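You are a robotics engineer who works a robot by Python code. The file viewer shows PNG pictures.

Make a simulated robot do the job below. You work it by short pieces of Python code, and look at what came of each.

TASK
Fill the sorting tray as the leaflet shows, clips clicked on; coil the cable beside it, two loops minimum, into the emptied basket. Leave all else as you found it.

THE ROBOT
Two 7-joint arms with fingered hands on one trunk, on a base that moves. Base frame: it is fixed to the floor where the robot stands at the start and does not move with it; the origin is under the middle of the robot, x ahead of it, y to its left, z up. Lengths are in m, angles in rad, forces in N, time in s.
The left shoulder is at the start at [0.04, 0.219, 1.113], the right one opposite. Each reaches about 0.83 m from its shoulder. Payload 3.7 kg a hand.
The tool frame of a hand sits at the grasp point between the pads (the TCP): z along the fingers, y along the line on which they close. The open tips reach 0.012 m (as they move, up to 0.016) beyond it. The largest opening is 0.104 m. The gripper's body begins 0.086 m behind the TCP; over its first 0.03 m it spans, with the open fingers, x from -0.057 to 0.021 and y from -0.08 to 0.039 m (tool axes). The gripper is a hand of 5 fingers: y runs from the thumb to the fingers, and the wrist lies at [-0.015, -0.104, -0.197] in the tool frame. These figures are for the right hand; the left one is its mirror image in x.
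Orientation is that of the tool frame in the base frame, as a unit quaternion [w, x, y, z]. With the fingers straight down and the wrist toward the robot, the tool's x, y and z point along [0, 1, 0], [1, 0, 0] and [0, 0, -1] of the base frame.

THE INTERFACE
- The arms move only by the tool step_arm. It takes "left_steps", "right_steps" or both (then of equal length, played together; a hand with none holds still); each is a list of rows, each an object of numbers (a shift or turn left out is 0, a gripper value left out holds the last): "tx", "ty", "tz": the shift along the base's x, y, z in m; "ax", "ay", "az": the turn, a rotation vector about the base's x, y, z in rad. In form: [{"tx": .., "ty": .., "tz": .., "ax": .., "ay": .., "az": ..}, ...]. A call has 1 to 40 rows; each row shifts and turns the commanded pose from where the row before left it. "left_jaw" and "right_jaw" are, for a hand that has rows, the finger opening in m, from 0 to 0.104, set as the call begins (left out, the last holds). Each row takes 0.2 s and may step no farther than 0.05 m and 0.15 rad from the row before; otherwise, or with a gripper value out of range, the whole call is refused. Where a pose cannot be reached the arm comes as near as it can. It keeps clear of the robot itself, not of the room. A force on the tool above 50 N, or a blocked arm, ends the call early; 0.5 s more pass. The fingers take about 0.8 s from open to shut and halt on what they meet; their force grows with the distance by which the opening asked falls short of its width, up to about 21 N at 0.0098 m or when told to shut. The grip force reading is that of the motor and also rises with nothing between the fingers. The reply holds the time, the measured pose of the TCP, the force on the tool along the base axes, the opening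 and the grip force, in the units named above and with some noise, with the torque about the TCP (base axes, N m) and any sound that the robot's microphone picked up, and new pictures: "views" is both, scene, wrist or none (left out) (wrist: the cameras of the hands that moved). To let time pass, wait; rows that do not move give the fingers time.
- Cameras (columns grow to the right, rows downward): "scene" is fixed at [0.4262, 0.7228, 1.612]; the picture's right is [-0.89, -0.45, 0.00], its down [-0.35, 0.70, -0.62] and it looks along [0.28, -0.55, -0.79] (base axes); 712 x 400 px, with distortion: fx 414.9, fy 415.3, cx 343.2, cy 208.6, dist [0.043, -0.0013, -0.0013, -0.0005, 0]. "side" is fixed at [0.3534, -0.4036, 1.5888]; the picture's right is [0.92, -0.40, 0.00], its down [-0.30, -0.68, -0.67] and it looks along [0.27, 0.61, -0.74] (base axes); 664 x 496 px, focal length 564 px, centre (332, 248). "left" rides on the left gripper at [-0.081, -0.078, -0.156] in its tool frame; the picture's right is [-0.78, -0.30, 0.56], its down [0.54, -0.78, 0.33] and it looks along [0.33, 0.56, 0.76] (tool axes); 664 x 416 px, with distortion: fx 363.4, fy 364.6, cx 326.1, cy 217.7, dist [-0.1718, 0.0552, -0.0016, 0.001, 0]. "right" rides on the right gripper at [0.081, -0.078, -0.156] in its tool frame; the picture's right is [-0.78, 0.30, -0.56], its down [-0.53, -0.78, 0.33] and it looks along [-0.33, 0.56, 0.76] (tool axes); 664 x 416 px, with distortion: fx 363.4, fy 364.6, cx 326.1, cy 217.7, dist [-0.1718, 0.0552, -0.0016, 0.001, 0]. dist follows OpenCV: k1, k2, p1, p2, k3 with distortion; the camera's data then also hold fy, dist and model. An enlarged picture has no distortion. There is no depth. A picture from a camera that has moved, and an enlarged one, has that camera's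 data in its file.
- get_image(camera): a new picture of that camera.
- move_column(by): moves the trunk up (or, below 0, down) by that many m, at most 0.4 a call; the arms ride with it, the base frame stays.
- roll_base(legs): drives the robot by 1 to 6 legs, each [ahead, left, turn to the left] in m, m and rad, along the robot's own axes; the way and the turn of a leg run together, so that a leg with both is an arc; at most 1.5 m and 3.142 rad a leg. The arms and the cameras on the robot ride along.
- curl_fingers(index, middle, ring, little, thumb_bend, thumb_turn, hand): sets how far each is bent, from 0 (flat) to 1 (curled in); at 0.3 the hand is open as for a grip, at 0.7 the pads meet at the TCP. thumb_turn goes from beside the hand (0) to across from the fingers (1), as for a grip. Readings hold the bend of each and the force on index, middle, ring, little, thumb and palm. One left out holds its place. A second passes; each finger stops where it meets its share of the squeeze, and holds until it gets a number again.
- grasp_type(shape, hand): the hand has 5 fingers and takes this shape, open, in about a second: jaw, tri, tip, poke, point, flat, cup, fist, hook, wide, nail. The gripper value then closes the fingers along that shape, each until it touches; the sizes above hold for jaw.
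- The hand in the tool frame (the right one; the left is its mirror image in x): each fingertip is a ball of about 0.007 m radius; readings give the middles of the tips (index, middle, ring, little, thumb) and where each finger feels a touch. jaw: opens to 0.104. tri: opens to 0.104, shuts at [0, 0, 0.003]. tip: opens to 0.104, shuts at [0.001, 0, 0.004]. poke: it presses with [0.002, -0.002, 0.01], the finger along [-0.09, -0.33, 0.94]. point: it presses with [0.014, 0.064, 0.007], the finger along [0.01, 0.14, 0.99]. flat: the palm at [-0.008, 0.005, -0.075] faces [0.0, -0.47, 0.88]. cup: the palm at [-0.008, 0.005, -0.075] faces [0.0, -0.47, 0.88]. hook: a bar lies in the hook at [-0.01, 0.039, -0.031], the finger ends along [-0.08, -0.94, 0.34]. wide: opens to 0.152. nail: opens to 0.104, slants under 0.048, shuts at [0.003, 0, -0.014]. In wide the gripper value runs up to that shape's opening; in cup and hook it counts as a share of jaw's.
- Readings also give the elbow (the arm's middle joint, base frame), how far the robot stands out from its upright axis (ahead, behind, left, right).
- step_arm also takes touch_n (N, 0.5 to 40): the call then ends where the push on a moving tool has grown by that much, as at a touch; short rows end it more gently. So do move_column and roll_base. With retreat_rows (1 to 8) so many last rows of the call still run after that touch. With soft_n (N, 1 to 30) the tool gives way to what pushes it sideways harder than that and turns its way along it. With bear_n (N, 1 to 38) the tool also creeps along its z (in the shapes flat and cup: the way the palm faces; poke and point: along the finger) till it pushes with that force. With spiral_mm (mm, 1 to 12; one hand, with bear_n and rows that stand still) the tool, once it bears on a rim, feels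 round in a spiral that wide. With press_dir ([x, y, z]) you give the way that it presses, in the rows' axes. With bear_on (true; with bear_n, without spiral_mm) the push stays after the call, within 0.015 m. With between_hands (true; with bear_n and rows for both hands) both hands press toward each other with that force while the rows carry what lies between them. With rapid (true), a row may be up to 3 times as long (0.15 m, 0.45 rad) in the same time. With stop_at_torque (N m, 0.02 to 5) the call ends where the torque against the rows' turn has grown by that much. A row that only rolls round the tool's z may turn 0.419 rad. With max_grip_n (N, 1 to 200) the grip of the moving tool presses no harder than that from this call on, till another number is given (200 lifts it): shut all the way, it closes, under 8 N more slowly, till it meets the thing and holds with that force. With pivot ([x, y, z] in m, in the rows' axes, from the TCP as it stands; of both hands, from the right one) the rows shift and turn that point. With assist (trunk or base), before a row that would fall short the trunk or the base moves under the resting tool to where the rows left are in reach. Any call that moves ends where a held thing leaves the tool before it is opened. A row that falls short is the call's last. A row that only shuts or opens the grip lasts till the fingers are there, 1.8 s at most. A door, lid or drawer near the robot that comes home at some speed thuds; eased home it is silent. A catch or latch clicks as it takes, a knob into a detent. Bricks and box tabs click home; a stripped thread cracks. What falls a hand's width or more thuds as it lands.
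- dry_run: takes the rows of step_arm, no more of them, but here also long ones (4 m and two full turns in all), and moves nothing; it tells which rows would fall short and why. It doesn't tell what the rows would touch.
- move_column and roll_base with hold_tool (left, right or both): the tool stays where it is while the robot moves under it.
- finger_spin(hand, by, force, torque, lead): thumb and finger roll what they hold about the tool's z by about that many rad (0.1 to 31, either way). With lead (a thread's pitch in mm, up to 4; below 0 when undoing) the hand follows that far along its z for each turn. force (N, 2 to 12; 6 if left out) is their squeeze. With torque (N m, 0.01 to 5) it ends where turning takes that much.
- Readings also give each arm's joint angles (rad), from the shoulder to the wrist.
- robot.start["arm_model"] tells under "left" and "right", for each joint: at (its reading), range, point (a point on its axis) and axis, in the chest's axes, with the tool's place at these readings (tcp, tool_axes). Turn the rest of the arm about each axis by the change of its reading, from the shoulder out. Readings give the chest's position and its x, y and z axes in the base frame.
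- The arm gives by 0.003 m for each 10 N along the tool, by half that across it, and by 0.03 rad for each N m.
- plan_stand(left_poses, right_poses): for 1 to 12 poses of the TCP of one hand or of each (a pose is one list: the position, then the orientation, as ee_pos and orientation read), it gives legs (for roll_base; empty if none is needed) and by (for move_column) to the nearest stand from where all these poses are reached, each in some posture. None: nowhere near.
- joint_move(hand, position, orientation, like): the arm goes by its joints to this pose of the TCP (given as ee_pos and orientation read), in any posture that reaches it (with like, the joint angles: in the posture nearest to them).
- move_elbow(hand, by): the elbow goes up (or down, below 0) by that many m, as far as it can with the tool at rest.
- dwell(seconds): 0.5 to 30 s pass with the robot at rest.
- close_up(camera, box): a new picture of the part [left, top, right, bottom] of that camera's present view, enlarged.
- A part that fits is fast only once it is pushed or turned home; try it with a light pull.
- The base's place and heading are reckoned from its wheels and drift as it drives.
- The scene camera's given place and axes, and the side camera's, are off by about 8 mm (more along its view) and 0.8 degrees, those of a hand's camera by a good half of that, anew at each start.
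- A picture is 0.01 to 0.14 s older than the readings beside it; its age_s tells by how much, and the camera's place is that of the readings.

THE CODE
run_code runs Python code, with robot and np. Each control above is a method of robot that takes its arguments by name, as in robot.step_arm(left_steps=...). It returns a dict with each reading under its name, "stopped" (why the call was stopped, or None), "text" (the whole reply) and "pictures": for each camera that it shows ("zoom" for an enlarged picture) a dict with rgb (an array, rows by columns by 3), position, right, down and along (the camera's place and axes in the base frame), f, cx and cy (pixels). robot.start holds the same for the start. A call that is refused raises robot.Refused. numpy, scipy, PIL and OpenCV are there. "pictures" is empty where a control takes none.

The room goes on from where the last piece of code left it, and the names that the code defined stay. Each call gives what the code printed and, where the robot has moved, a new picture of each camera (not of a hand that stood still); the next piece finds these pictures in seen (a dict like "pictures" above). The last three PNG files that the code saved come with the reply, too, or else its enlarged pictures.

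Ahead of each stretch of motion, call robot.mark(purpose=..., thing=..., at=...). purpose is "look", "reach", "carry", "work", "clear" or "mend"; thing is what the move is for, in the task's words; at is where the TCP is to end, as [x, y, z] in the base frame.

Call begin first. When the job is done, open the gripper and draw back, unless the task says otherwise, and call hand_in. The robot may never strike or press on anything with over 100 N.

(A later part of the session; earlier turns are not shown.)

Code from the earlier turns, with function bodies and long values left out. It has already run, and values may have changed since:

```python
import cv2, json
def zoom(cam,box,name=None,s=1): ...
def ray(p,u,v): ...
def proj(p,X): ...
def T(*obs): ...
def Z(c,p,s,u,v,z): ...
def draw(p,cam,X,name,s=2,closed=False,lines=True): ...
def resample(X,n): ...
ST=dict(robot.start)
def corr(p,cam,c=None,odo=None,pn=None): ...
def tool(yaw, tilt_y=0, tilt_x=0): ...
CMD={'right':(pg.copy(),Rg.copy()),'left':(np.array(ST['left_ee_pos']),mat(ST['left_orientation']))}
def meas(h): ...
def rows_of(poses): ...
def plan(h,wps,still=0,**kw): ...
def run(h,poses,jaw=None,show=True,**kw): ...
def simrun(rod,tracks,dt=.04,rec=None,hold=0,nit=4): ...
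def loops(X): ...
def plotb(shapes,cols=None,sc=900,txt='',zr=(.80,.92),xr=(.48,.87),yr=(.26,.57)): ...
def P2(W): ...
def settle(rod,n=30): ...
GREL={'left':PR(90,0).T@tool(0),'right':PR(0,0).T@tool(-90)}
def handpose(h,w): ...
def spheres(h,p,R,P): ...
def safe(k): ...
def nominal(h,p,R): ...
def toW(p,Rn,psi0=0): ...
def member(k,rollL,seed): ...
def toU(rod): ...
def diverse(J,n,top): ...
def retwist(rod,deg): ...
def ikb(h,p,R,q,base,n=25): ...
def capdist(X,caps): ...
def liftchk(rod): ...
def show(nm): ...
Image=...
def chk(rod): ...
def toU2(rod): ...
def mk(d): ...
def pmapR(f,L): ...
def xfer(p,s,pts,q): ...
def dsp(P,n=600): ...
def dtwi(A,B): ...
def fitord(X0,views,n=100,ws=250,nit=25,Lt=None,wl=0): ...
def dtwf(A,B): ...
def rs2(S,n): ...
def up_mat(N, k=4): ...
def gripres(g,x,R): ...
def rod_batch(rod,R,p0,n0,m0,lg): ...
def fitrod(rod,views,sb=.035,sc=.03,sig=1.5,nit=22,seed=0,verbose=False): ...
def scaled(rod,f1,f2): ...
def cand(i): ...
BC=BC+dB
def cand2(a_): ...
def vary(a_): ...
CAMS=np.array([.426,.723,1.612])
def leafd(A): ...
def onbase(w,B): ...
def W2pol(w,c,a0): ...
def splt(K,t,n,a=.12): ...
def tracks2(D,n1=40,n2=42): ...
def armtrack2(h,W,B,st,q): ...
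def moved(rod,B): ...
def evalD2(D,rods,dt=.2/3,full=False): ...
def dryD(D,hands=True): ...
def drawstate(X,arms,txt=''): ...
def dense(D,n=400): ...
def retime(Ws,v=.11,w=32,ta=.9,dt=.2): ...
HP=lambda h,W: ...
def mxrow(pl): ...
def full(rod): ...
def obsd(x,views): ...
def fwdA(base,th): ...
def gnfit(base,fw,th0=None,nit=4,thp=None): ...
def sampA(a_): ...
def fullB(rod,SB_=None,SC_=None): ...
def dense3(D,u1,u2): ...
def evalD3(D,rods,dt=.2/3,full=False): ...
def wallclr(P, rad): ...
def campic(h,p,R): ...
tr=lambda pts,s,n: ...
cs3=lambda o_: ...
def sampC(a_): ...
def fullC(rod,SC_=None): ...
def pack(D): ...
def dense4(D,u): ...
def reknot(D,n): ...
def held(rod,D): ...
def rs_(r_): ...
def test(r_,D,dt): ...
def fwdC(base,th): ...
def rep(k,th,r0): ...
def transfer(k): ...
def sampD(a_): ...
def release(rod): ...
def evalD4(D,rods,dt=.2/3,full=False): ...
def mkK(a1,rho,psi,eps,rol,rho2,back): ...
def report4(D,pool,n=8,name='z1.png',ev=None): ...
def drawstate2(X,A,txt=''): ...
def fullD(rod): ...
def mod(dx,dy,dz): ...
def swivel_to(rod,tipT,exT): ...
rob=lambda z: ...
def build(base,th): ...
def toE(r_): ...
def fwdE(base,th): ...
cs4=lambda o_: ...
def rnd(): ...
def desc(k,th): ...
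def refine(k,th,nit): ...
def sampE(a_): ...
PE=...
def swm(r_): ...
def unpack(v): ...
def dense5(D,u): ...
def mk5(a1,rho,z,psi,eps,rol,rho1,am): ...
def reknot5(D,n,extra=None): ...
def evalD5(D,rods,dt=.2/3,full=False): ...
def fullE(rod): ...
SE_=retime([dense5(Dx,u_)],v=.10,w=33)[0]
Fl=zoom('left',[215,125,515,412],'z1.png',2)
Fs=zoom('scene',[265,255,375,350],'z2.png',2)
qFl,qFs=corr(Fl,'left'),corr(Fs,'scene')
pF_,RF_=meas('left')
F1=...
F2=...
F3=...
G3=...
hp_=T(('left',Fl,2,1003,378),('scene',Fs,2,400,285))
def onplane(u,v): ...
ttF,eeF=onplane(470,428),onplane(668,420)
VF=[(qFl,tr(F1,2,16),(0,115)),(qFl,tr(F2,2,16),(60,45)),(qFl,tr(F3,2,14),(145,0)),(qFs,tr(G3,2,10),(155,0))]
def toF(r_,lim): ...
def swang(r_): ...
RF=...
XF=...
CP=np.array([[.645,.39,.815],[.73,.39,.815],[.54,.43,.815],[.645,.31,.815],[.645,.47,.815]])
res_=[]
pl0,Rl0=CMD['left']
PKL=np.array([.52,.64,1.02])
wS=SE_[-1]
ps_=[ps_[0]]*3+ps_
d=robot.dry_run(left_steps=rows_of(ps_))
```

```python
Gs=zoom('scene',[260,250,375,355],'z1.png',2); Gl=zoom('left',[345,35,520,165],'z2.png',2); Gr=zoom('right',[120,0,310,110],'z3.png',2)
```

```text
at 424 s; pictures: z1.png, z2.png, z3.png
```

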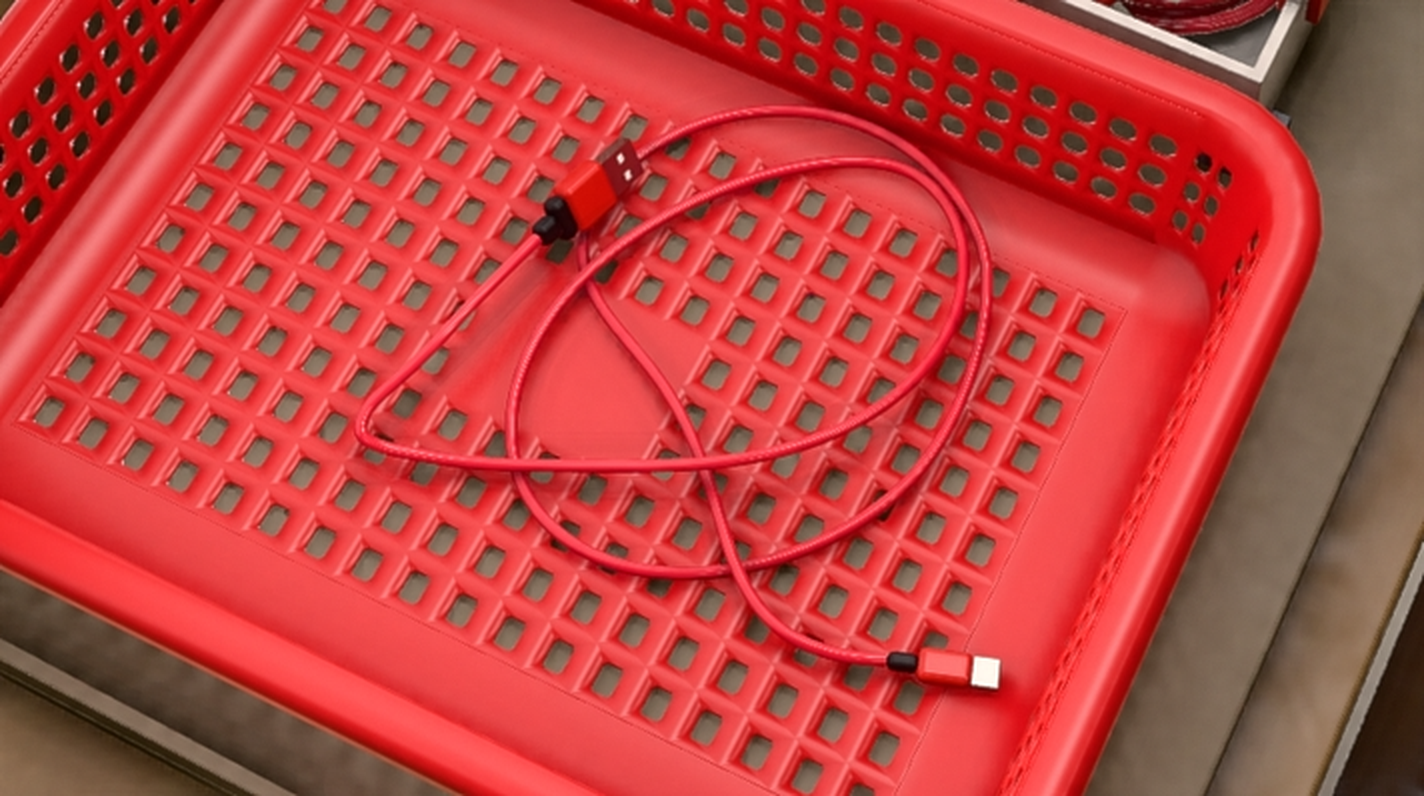

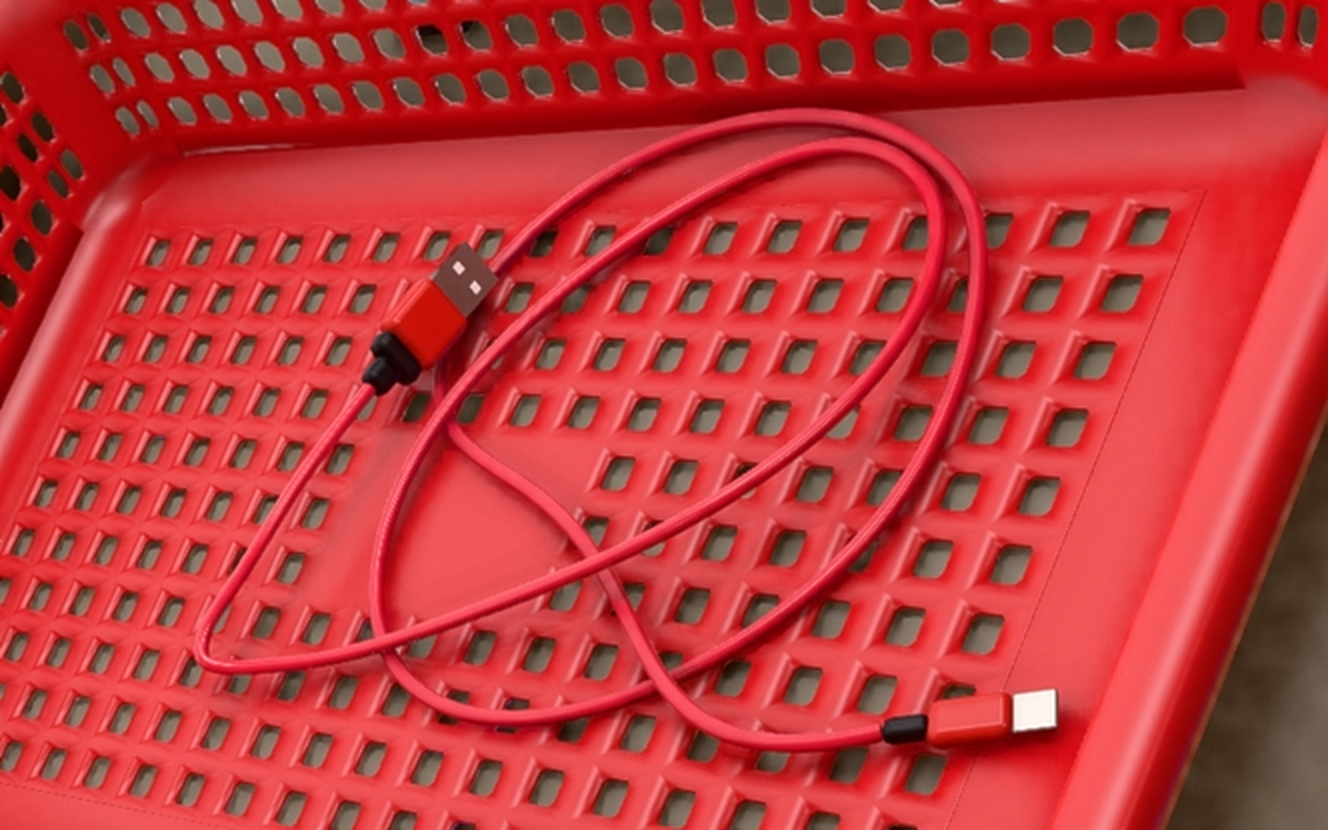

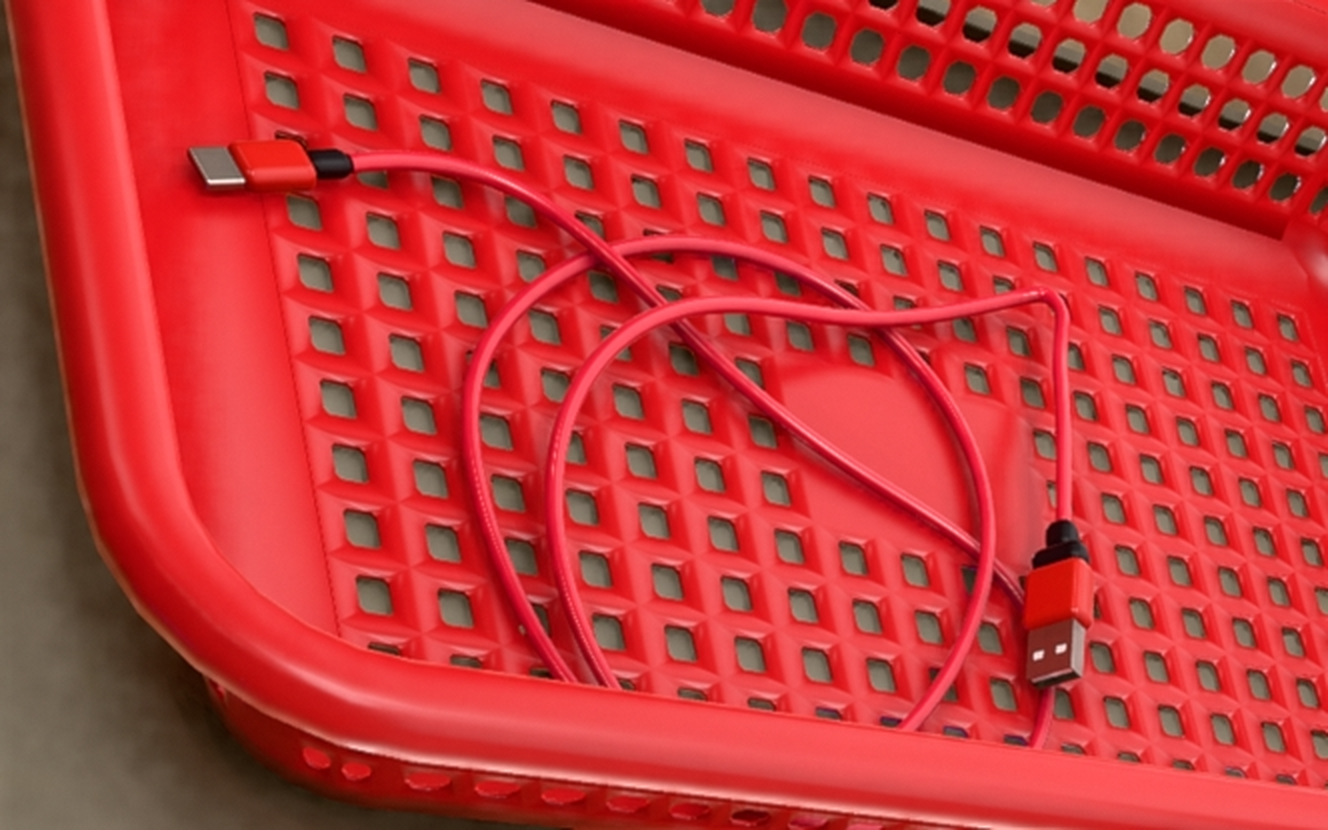

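```python
GS=[(888,660),(850,655),(810,644),(775,622),(748,590),(728,548),(714,500),(695,440),(668,392),(635,348),(603,308),(586,275),(584,240),(605,195),(645,152),(690,128),(740,113),(790,110),(840,119),(890,140),(935,175),(968,218),(985,265),(983,320),(970,375),(945,430),(910,480),(860,522),(800,550),(740,568),(680,573),(625,566),(575,545),(538,510),(516,465),(512,410),(528,355),(555,308),(595,265),(645,228),(700,198),(760,175),(820,163),(870,161),(915,174),(948,205),(964,250),(960,300),(940,348),(905,388),(860,418),(800,444),(740,459),(670,465),(590,466),(510,465),(440,459),(390,449),(366,438),(364,415),(385,388),(425,353),(465,310),(505,270),(540,238)]
GL=[(882,730),(840,738),(790,742),(740,735),(695,712),(660,675),(633,630),(605,575),(575,530),(535,492),(490,462),(455,432),(440,395),(450,340),(500,262),(545,218),(600,178),(660,147),(730,124),(800,115),(860,123),(915,146),(958,185),(977,235),(976,300),(962,370),(935,440),(900,500),(845,560),(775,618),(700,665),(630,697),(560,715),(495,715),(440,702),(400,675),(379,630),(378,570),(392,505),(420,445),(465,385),(520,325),(585,270),(660,218),(735,175),(800,153),(855,145),(900,158),(930,190),(937,240),(925,295),(895,345),(850,400),(790,452),(720,500),(640,545),(560,580),(470,613),(390,641),(320,657),(260,665),(215,665),(203,650),(212,615),(245,565),(280,510),(315,460),(345,418),(372,388)]
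qGs,qGl=corr(Gs,'scene'),corr(Gl,'left'); X0_=np.array([Z('scene',Gs,2,*a_,.818) for a_ in GS])
XG,LG,rs=fitord(X0_,[(qGs,dsp(np.array(GS)/2)),(qGl,dsp(np.array(GL)/2))],n=120,ws=120,nit=20); print(LG,np.round(rs,2),XG[:,2].min(),XG[:,2].max())
tS=T(('scene',Gs,2,1000,673),('left',Gl,2,1056,708))[0]; tB=T(('scene',Gs,2,633,152),('left',Gl,2,481,260))[0]; print(tS,tB)
XGf=np.vstack([tS,XG,tB]); 
for nm,X in (('cord only',XG),('with plugs',XGf)):
    Y=resample(X,200)[0]; c=Y[:,:2].mean(0); d=np.linalg.norm(Y[:,:2]-c,axis=1); print(nm,np.round(loops(resample(X,54)[0]),3),'centroid',np.round(c,4),'nearest strand',d.min().round(4),'max r',d.max().round(3))
# map of winding number against the choice of centre
Y=resample(XGf,300)[0][:,:2]; xs=np.arange(.72,.55,-.002); ys=np.arange(.49,.30,-.002); Wm=np.zeros((len(xs),len(ys)))
for i,x in enumerate(xs):
    d=Y[None]-np.stack([np.full(len(ys),x),ys],1)[:,None]; a_=np.unwrap(np.arctan2(d[...,1],d[...,0]),axis=1); Wm[i]=-(a_[:,-1]-a_[:,0])/2/np.pi
im=plotb([XGf],sc=2400,zr=(.8,.88),xr=(.5,.78),yr=(.28,.54))
for i,x in enumerate(xs):
    for j,y in enumerate(ys):
        if Wm[i,j]>=2: cv2.circle(im,(int((.54-y)*2400),int((.78-x)*2400)),1,(120,200,120),-1)
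c=Y.mean(0); cv2.circle(im,(int((.54-c[1])*2400),int((.78-c[0])*2400)),5,(0,0,255),-1); cb=(Y.min(0)+Y.max(0))/2; cv2.circle(im,(int((.54-cb[1])*2400),int((.78-cb[0])*2400)),5,(200,0,200),2); cv2.circle(im,(int((.54-BC[1])*2400),int((.78-BC[0])*2400)),5,(0,0,0),2)
Image.fromarray(im).save('z1.png')
```

```text
1.0063471207042238 [0.11 0.11 0.09 0.1 ] 0.8125685743874632 0.8311701413754256
[0.5371 0.4413 0.8186] [0.6993 0.3517 0.8212]
cord only [-2.415 -2.337  0.063  0.017  0.019] centroid [0.6457 0.3957] nearest strand 0.0176 max r 0.099
with plugs [-2.545 -2.335  0.064  0.018  0.019] centroid [0.6452 0.3961] nearest strand 0.0176 max r 0.117
at 424 s; pictures: z1.png
```

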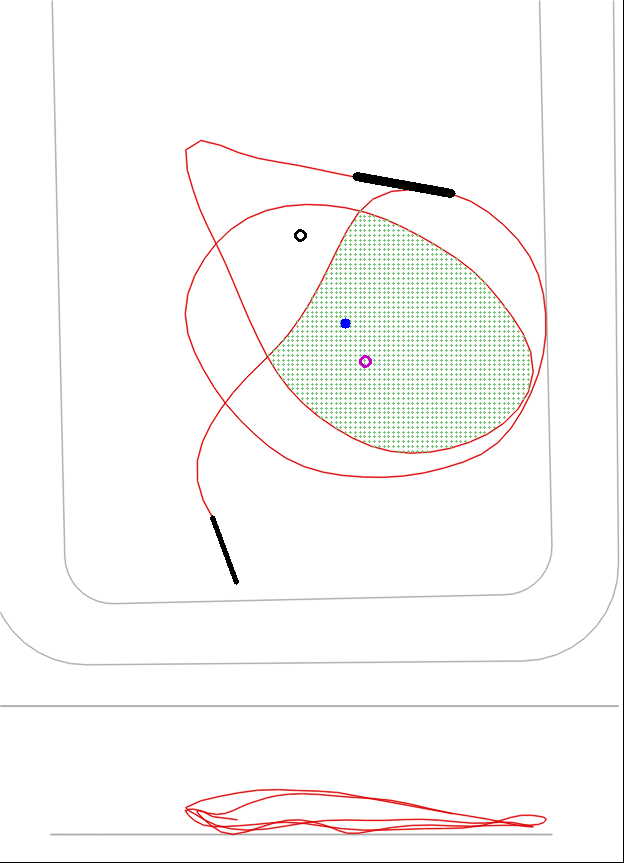

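```python
a_=zoom('scene',[295,135,445,265],'z1.png',2); b_=zoom('right',[140,110,400,416],'z2.png',2); c_=zoom('right',[345,15,560,200],'z3.png',2)
G2=zoom('scene',[260,250,375,355]); print('coil picture change',np.abs(cv2.GaussianBlur(G2['rgb'].astype(float),(5,5),0)-cv2.GaussianBlur(Gs['rgb'].astype(float),(5,5),0)).max())
```

```text
coil picture change 2.34765625
at 424 s; pictures: z1.png, z2.png, z3.png
```

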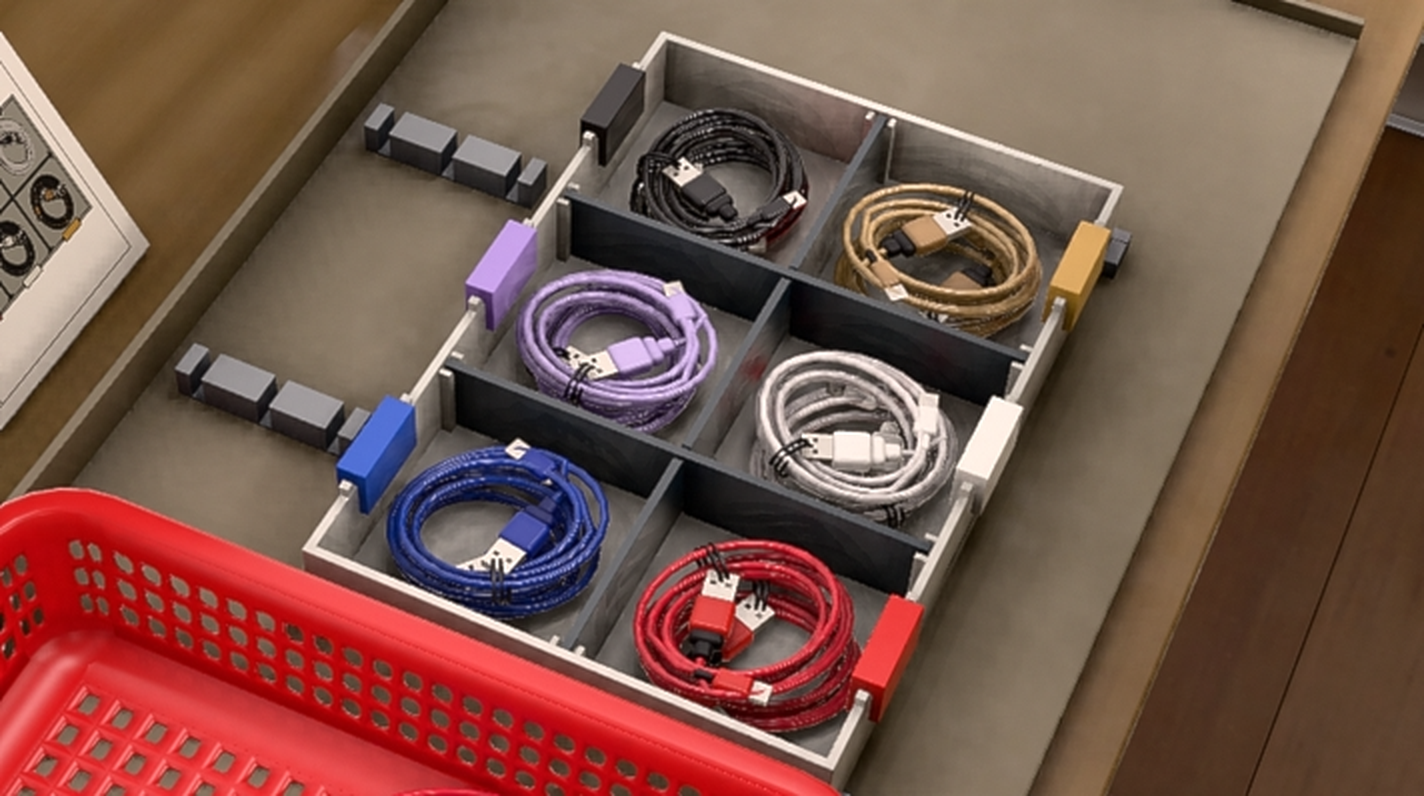

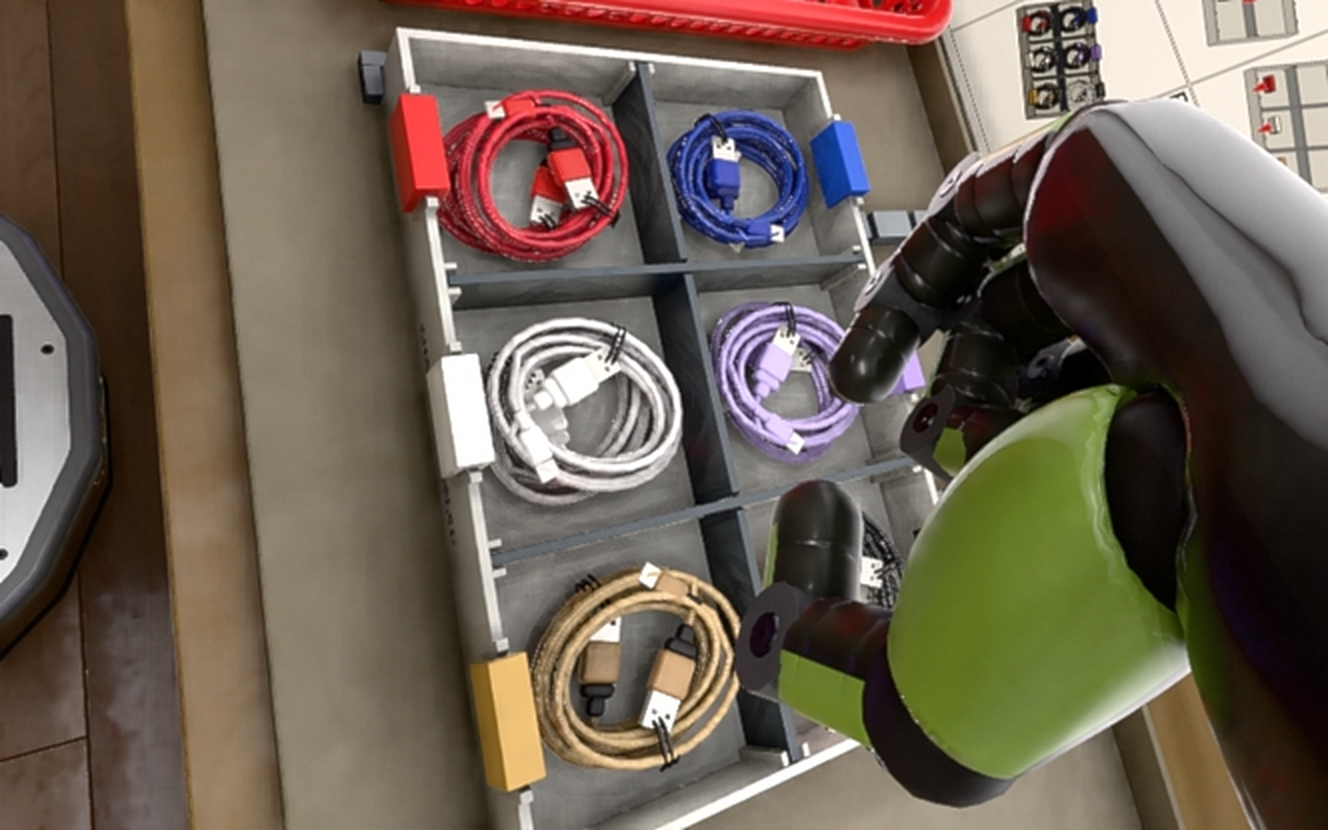

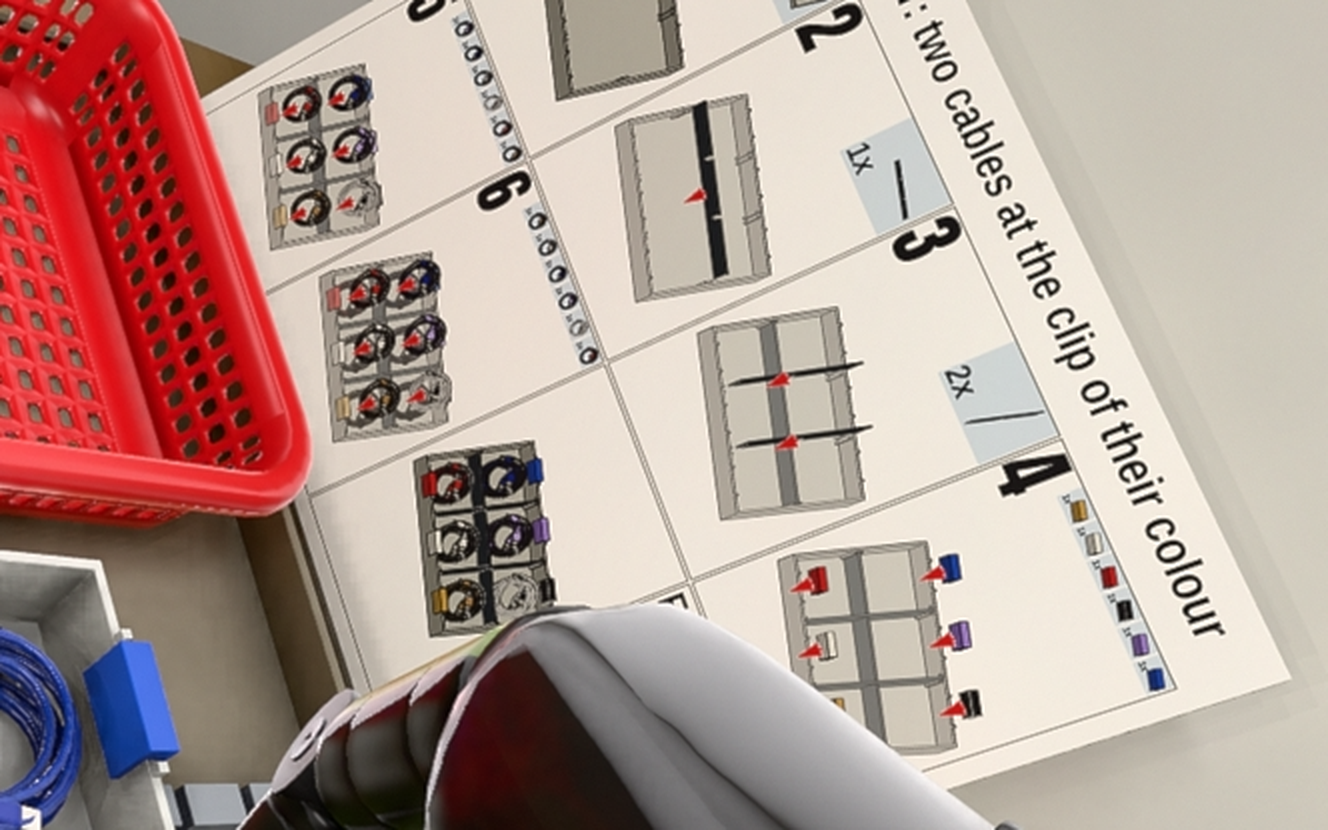

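```python
from PIL import Image
for cam in ["scene","side"]:
    r = robot.get_image(camera=cam)
    p = list(r["pictures"].values())[0]
    im = Image.fromarray(np.asarray(p["rgb"]).astype(np.uint8))
    im = im.resize((im.width*2, im.height*2), Image.LANCZOS)
    im.save(f"final_{cam}.png")
    print(cam, r["text"][:300])
```

```text
scene taken
side taken
at 424 s; pictures: final_scene.png, final_side.png
```

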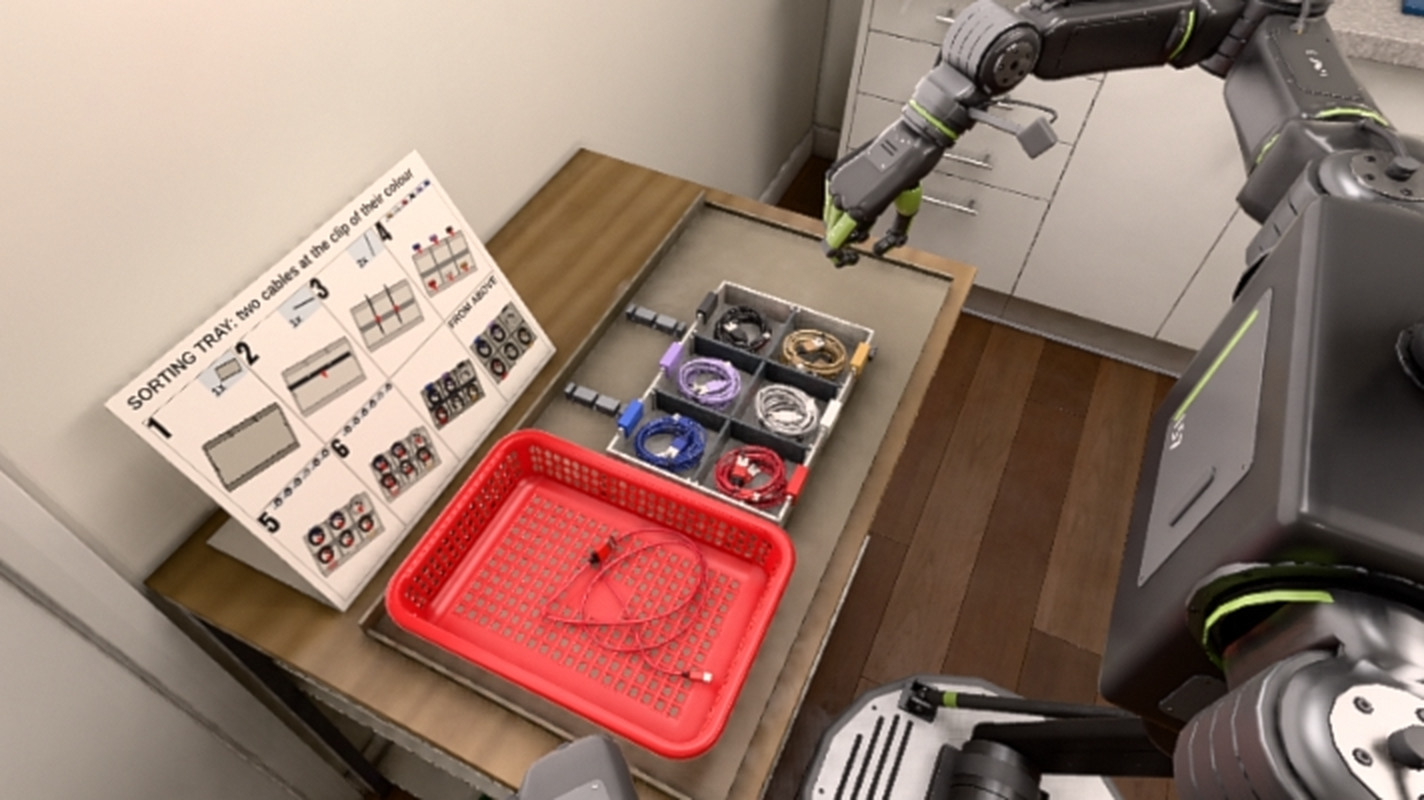

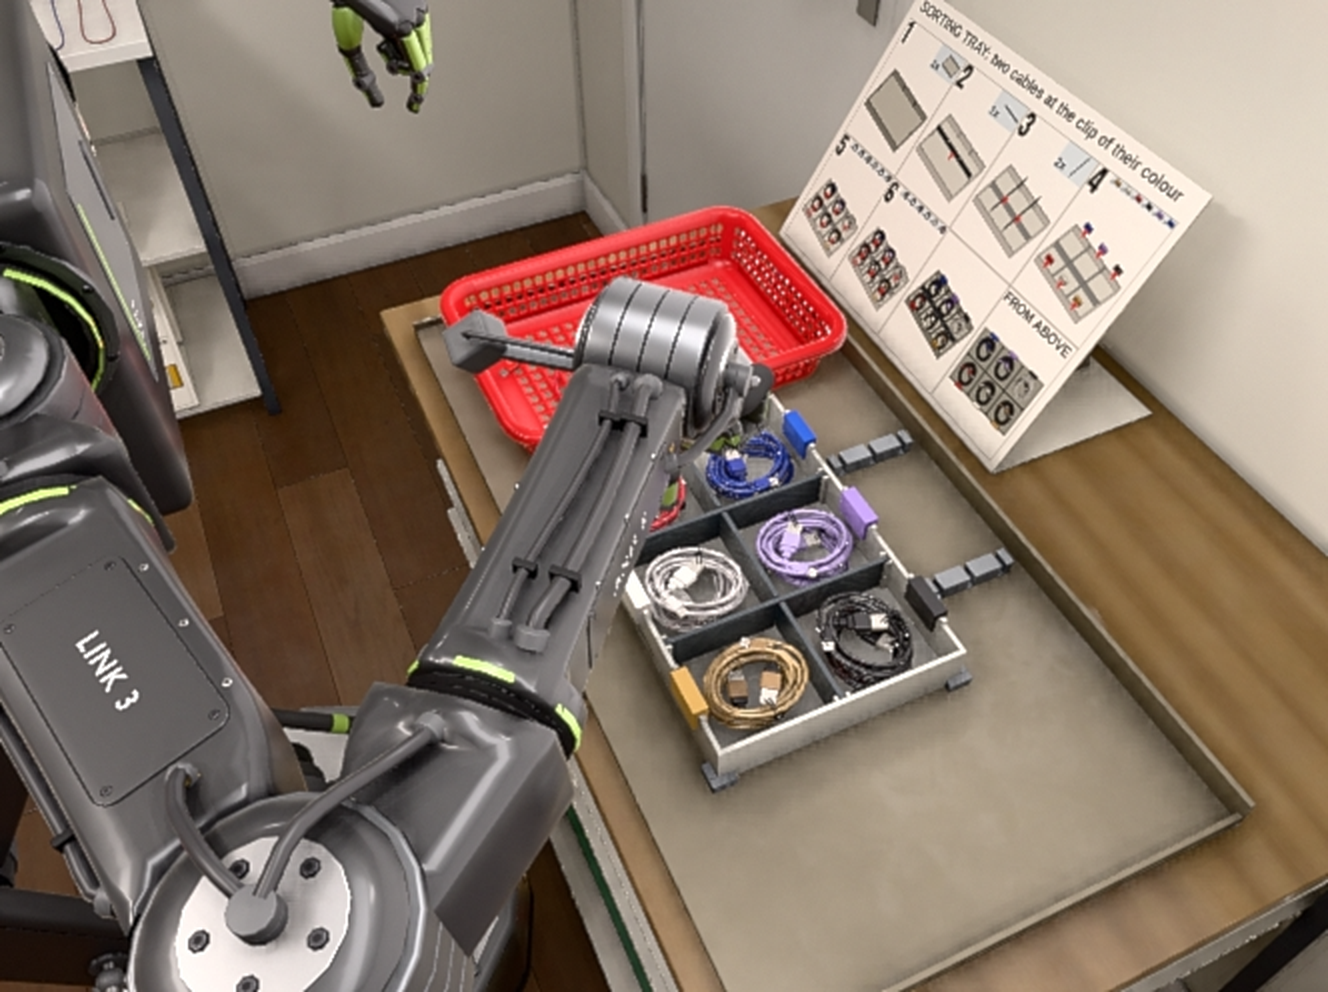

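Request:
hand_in()

```text
Handed in.
```

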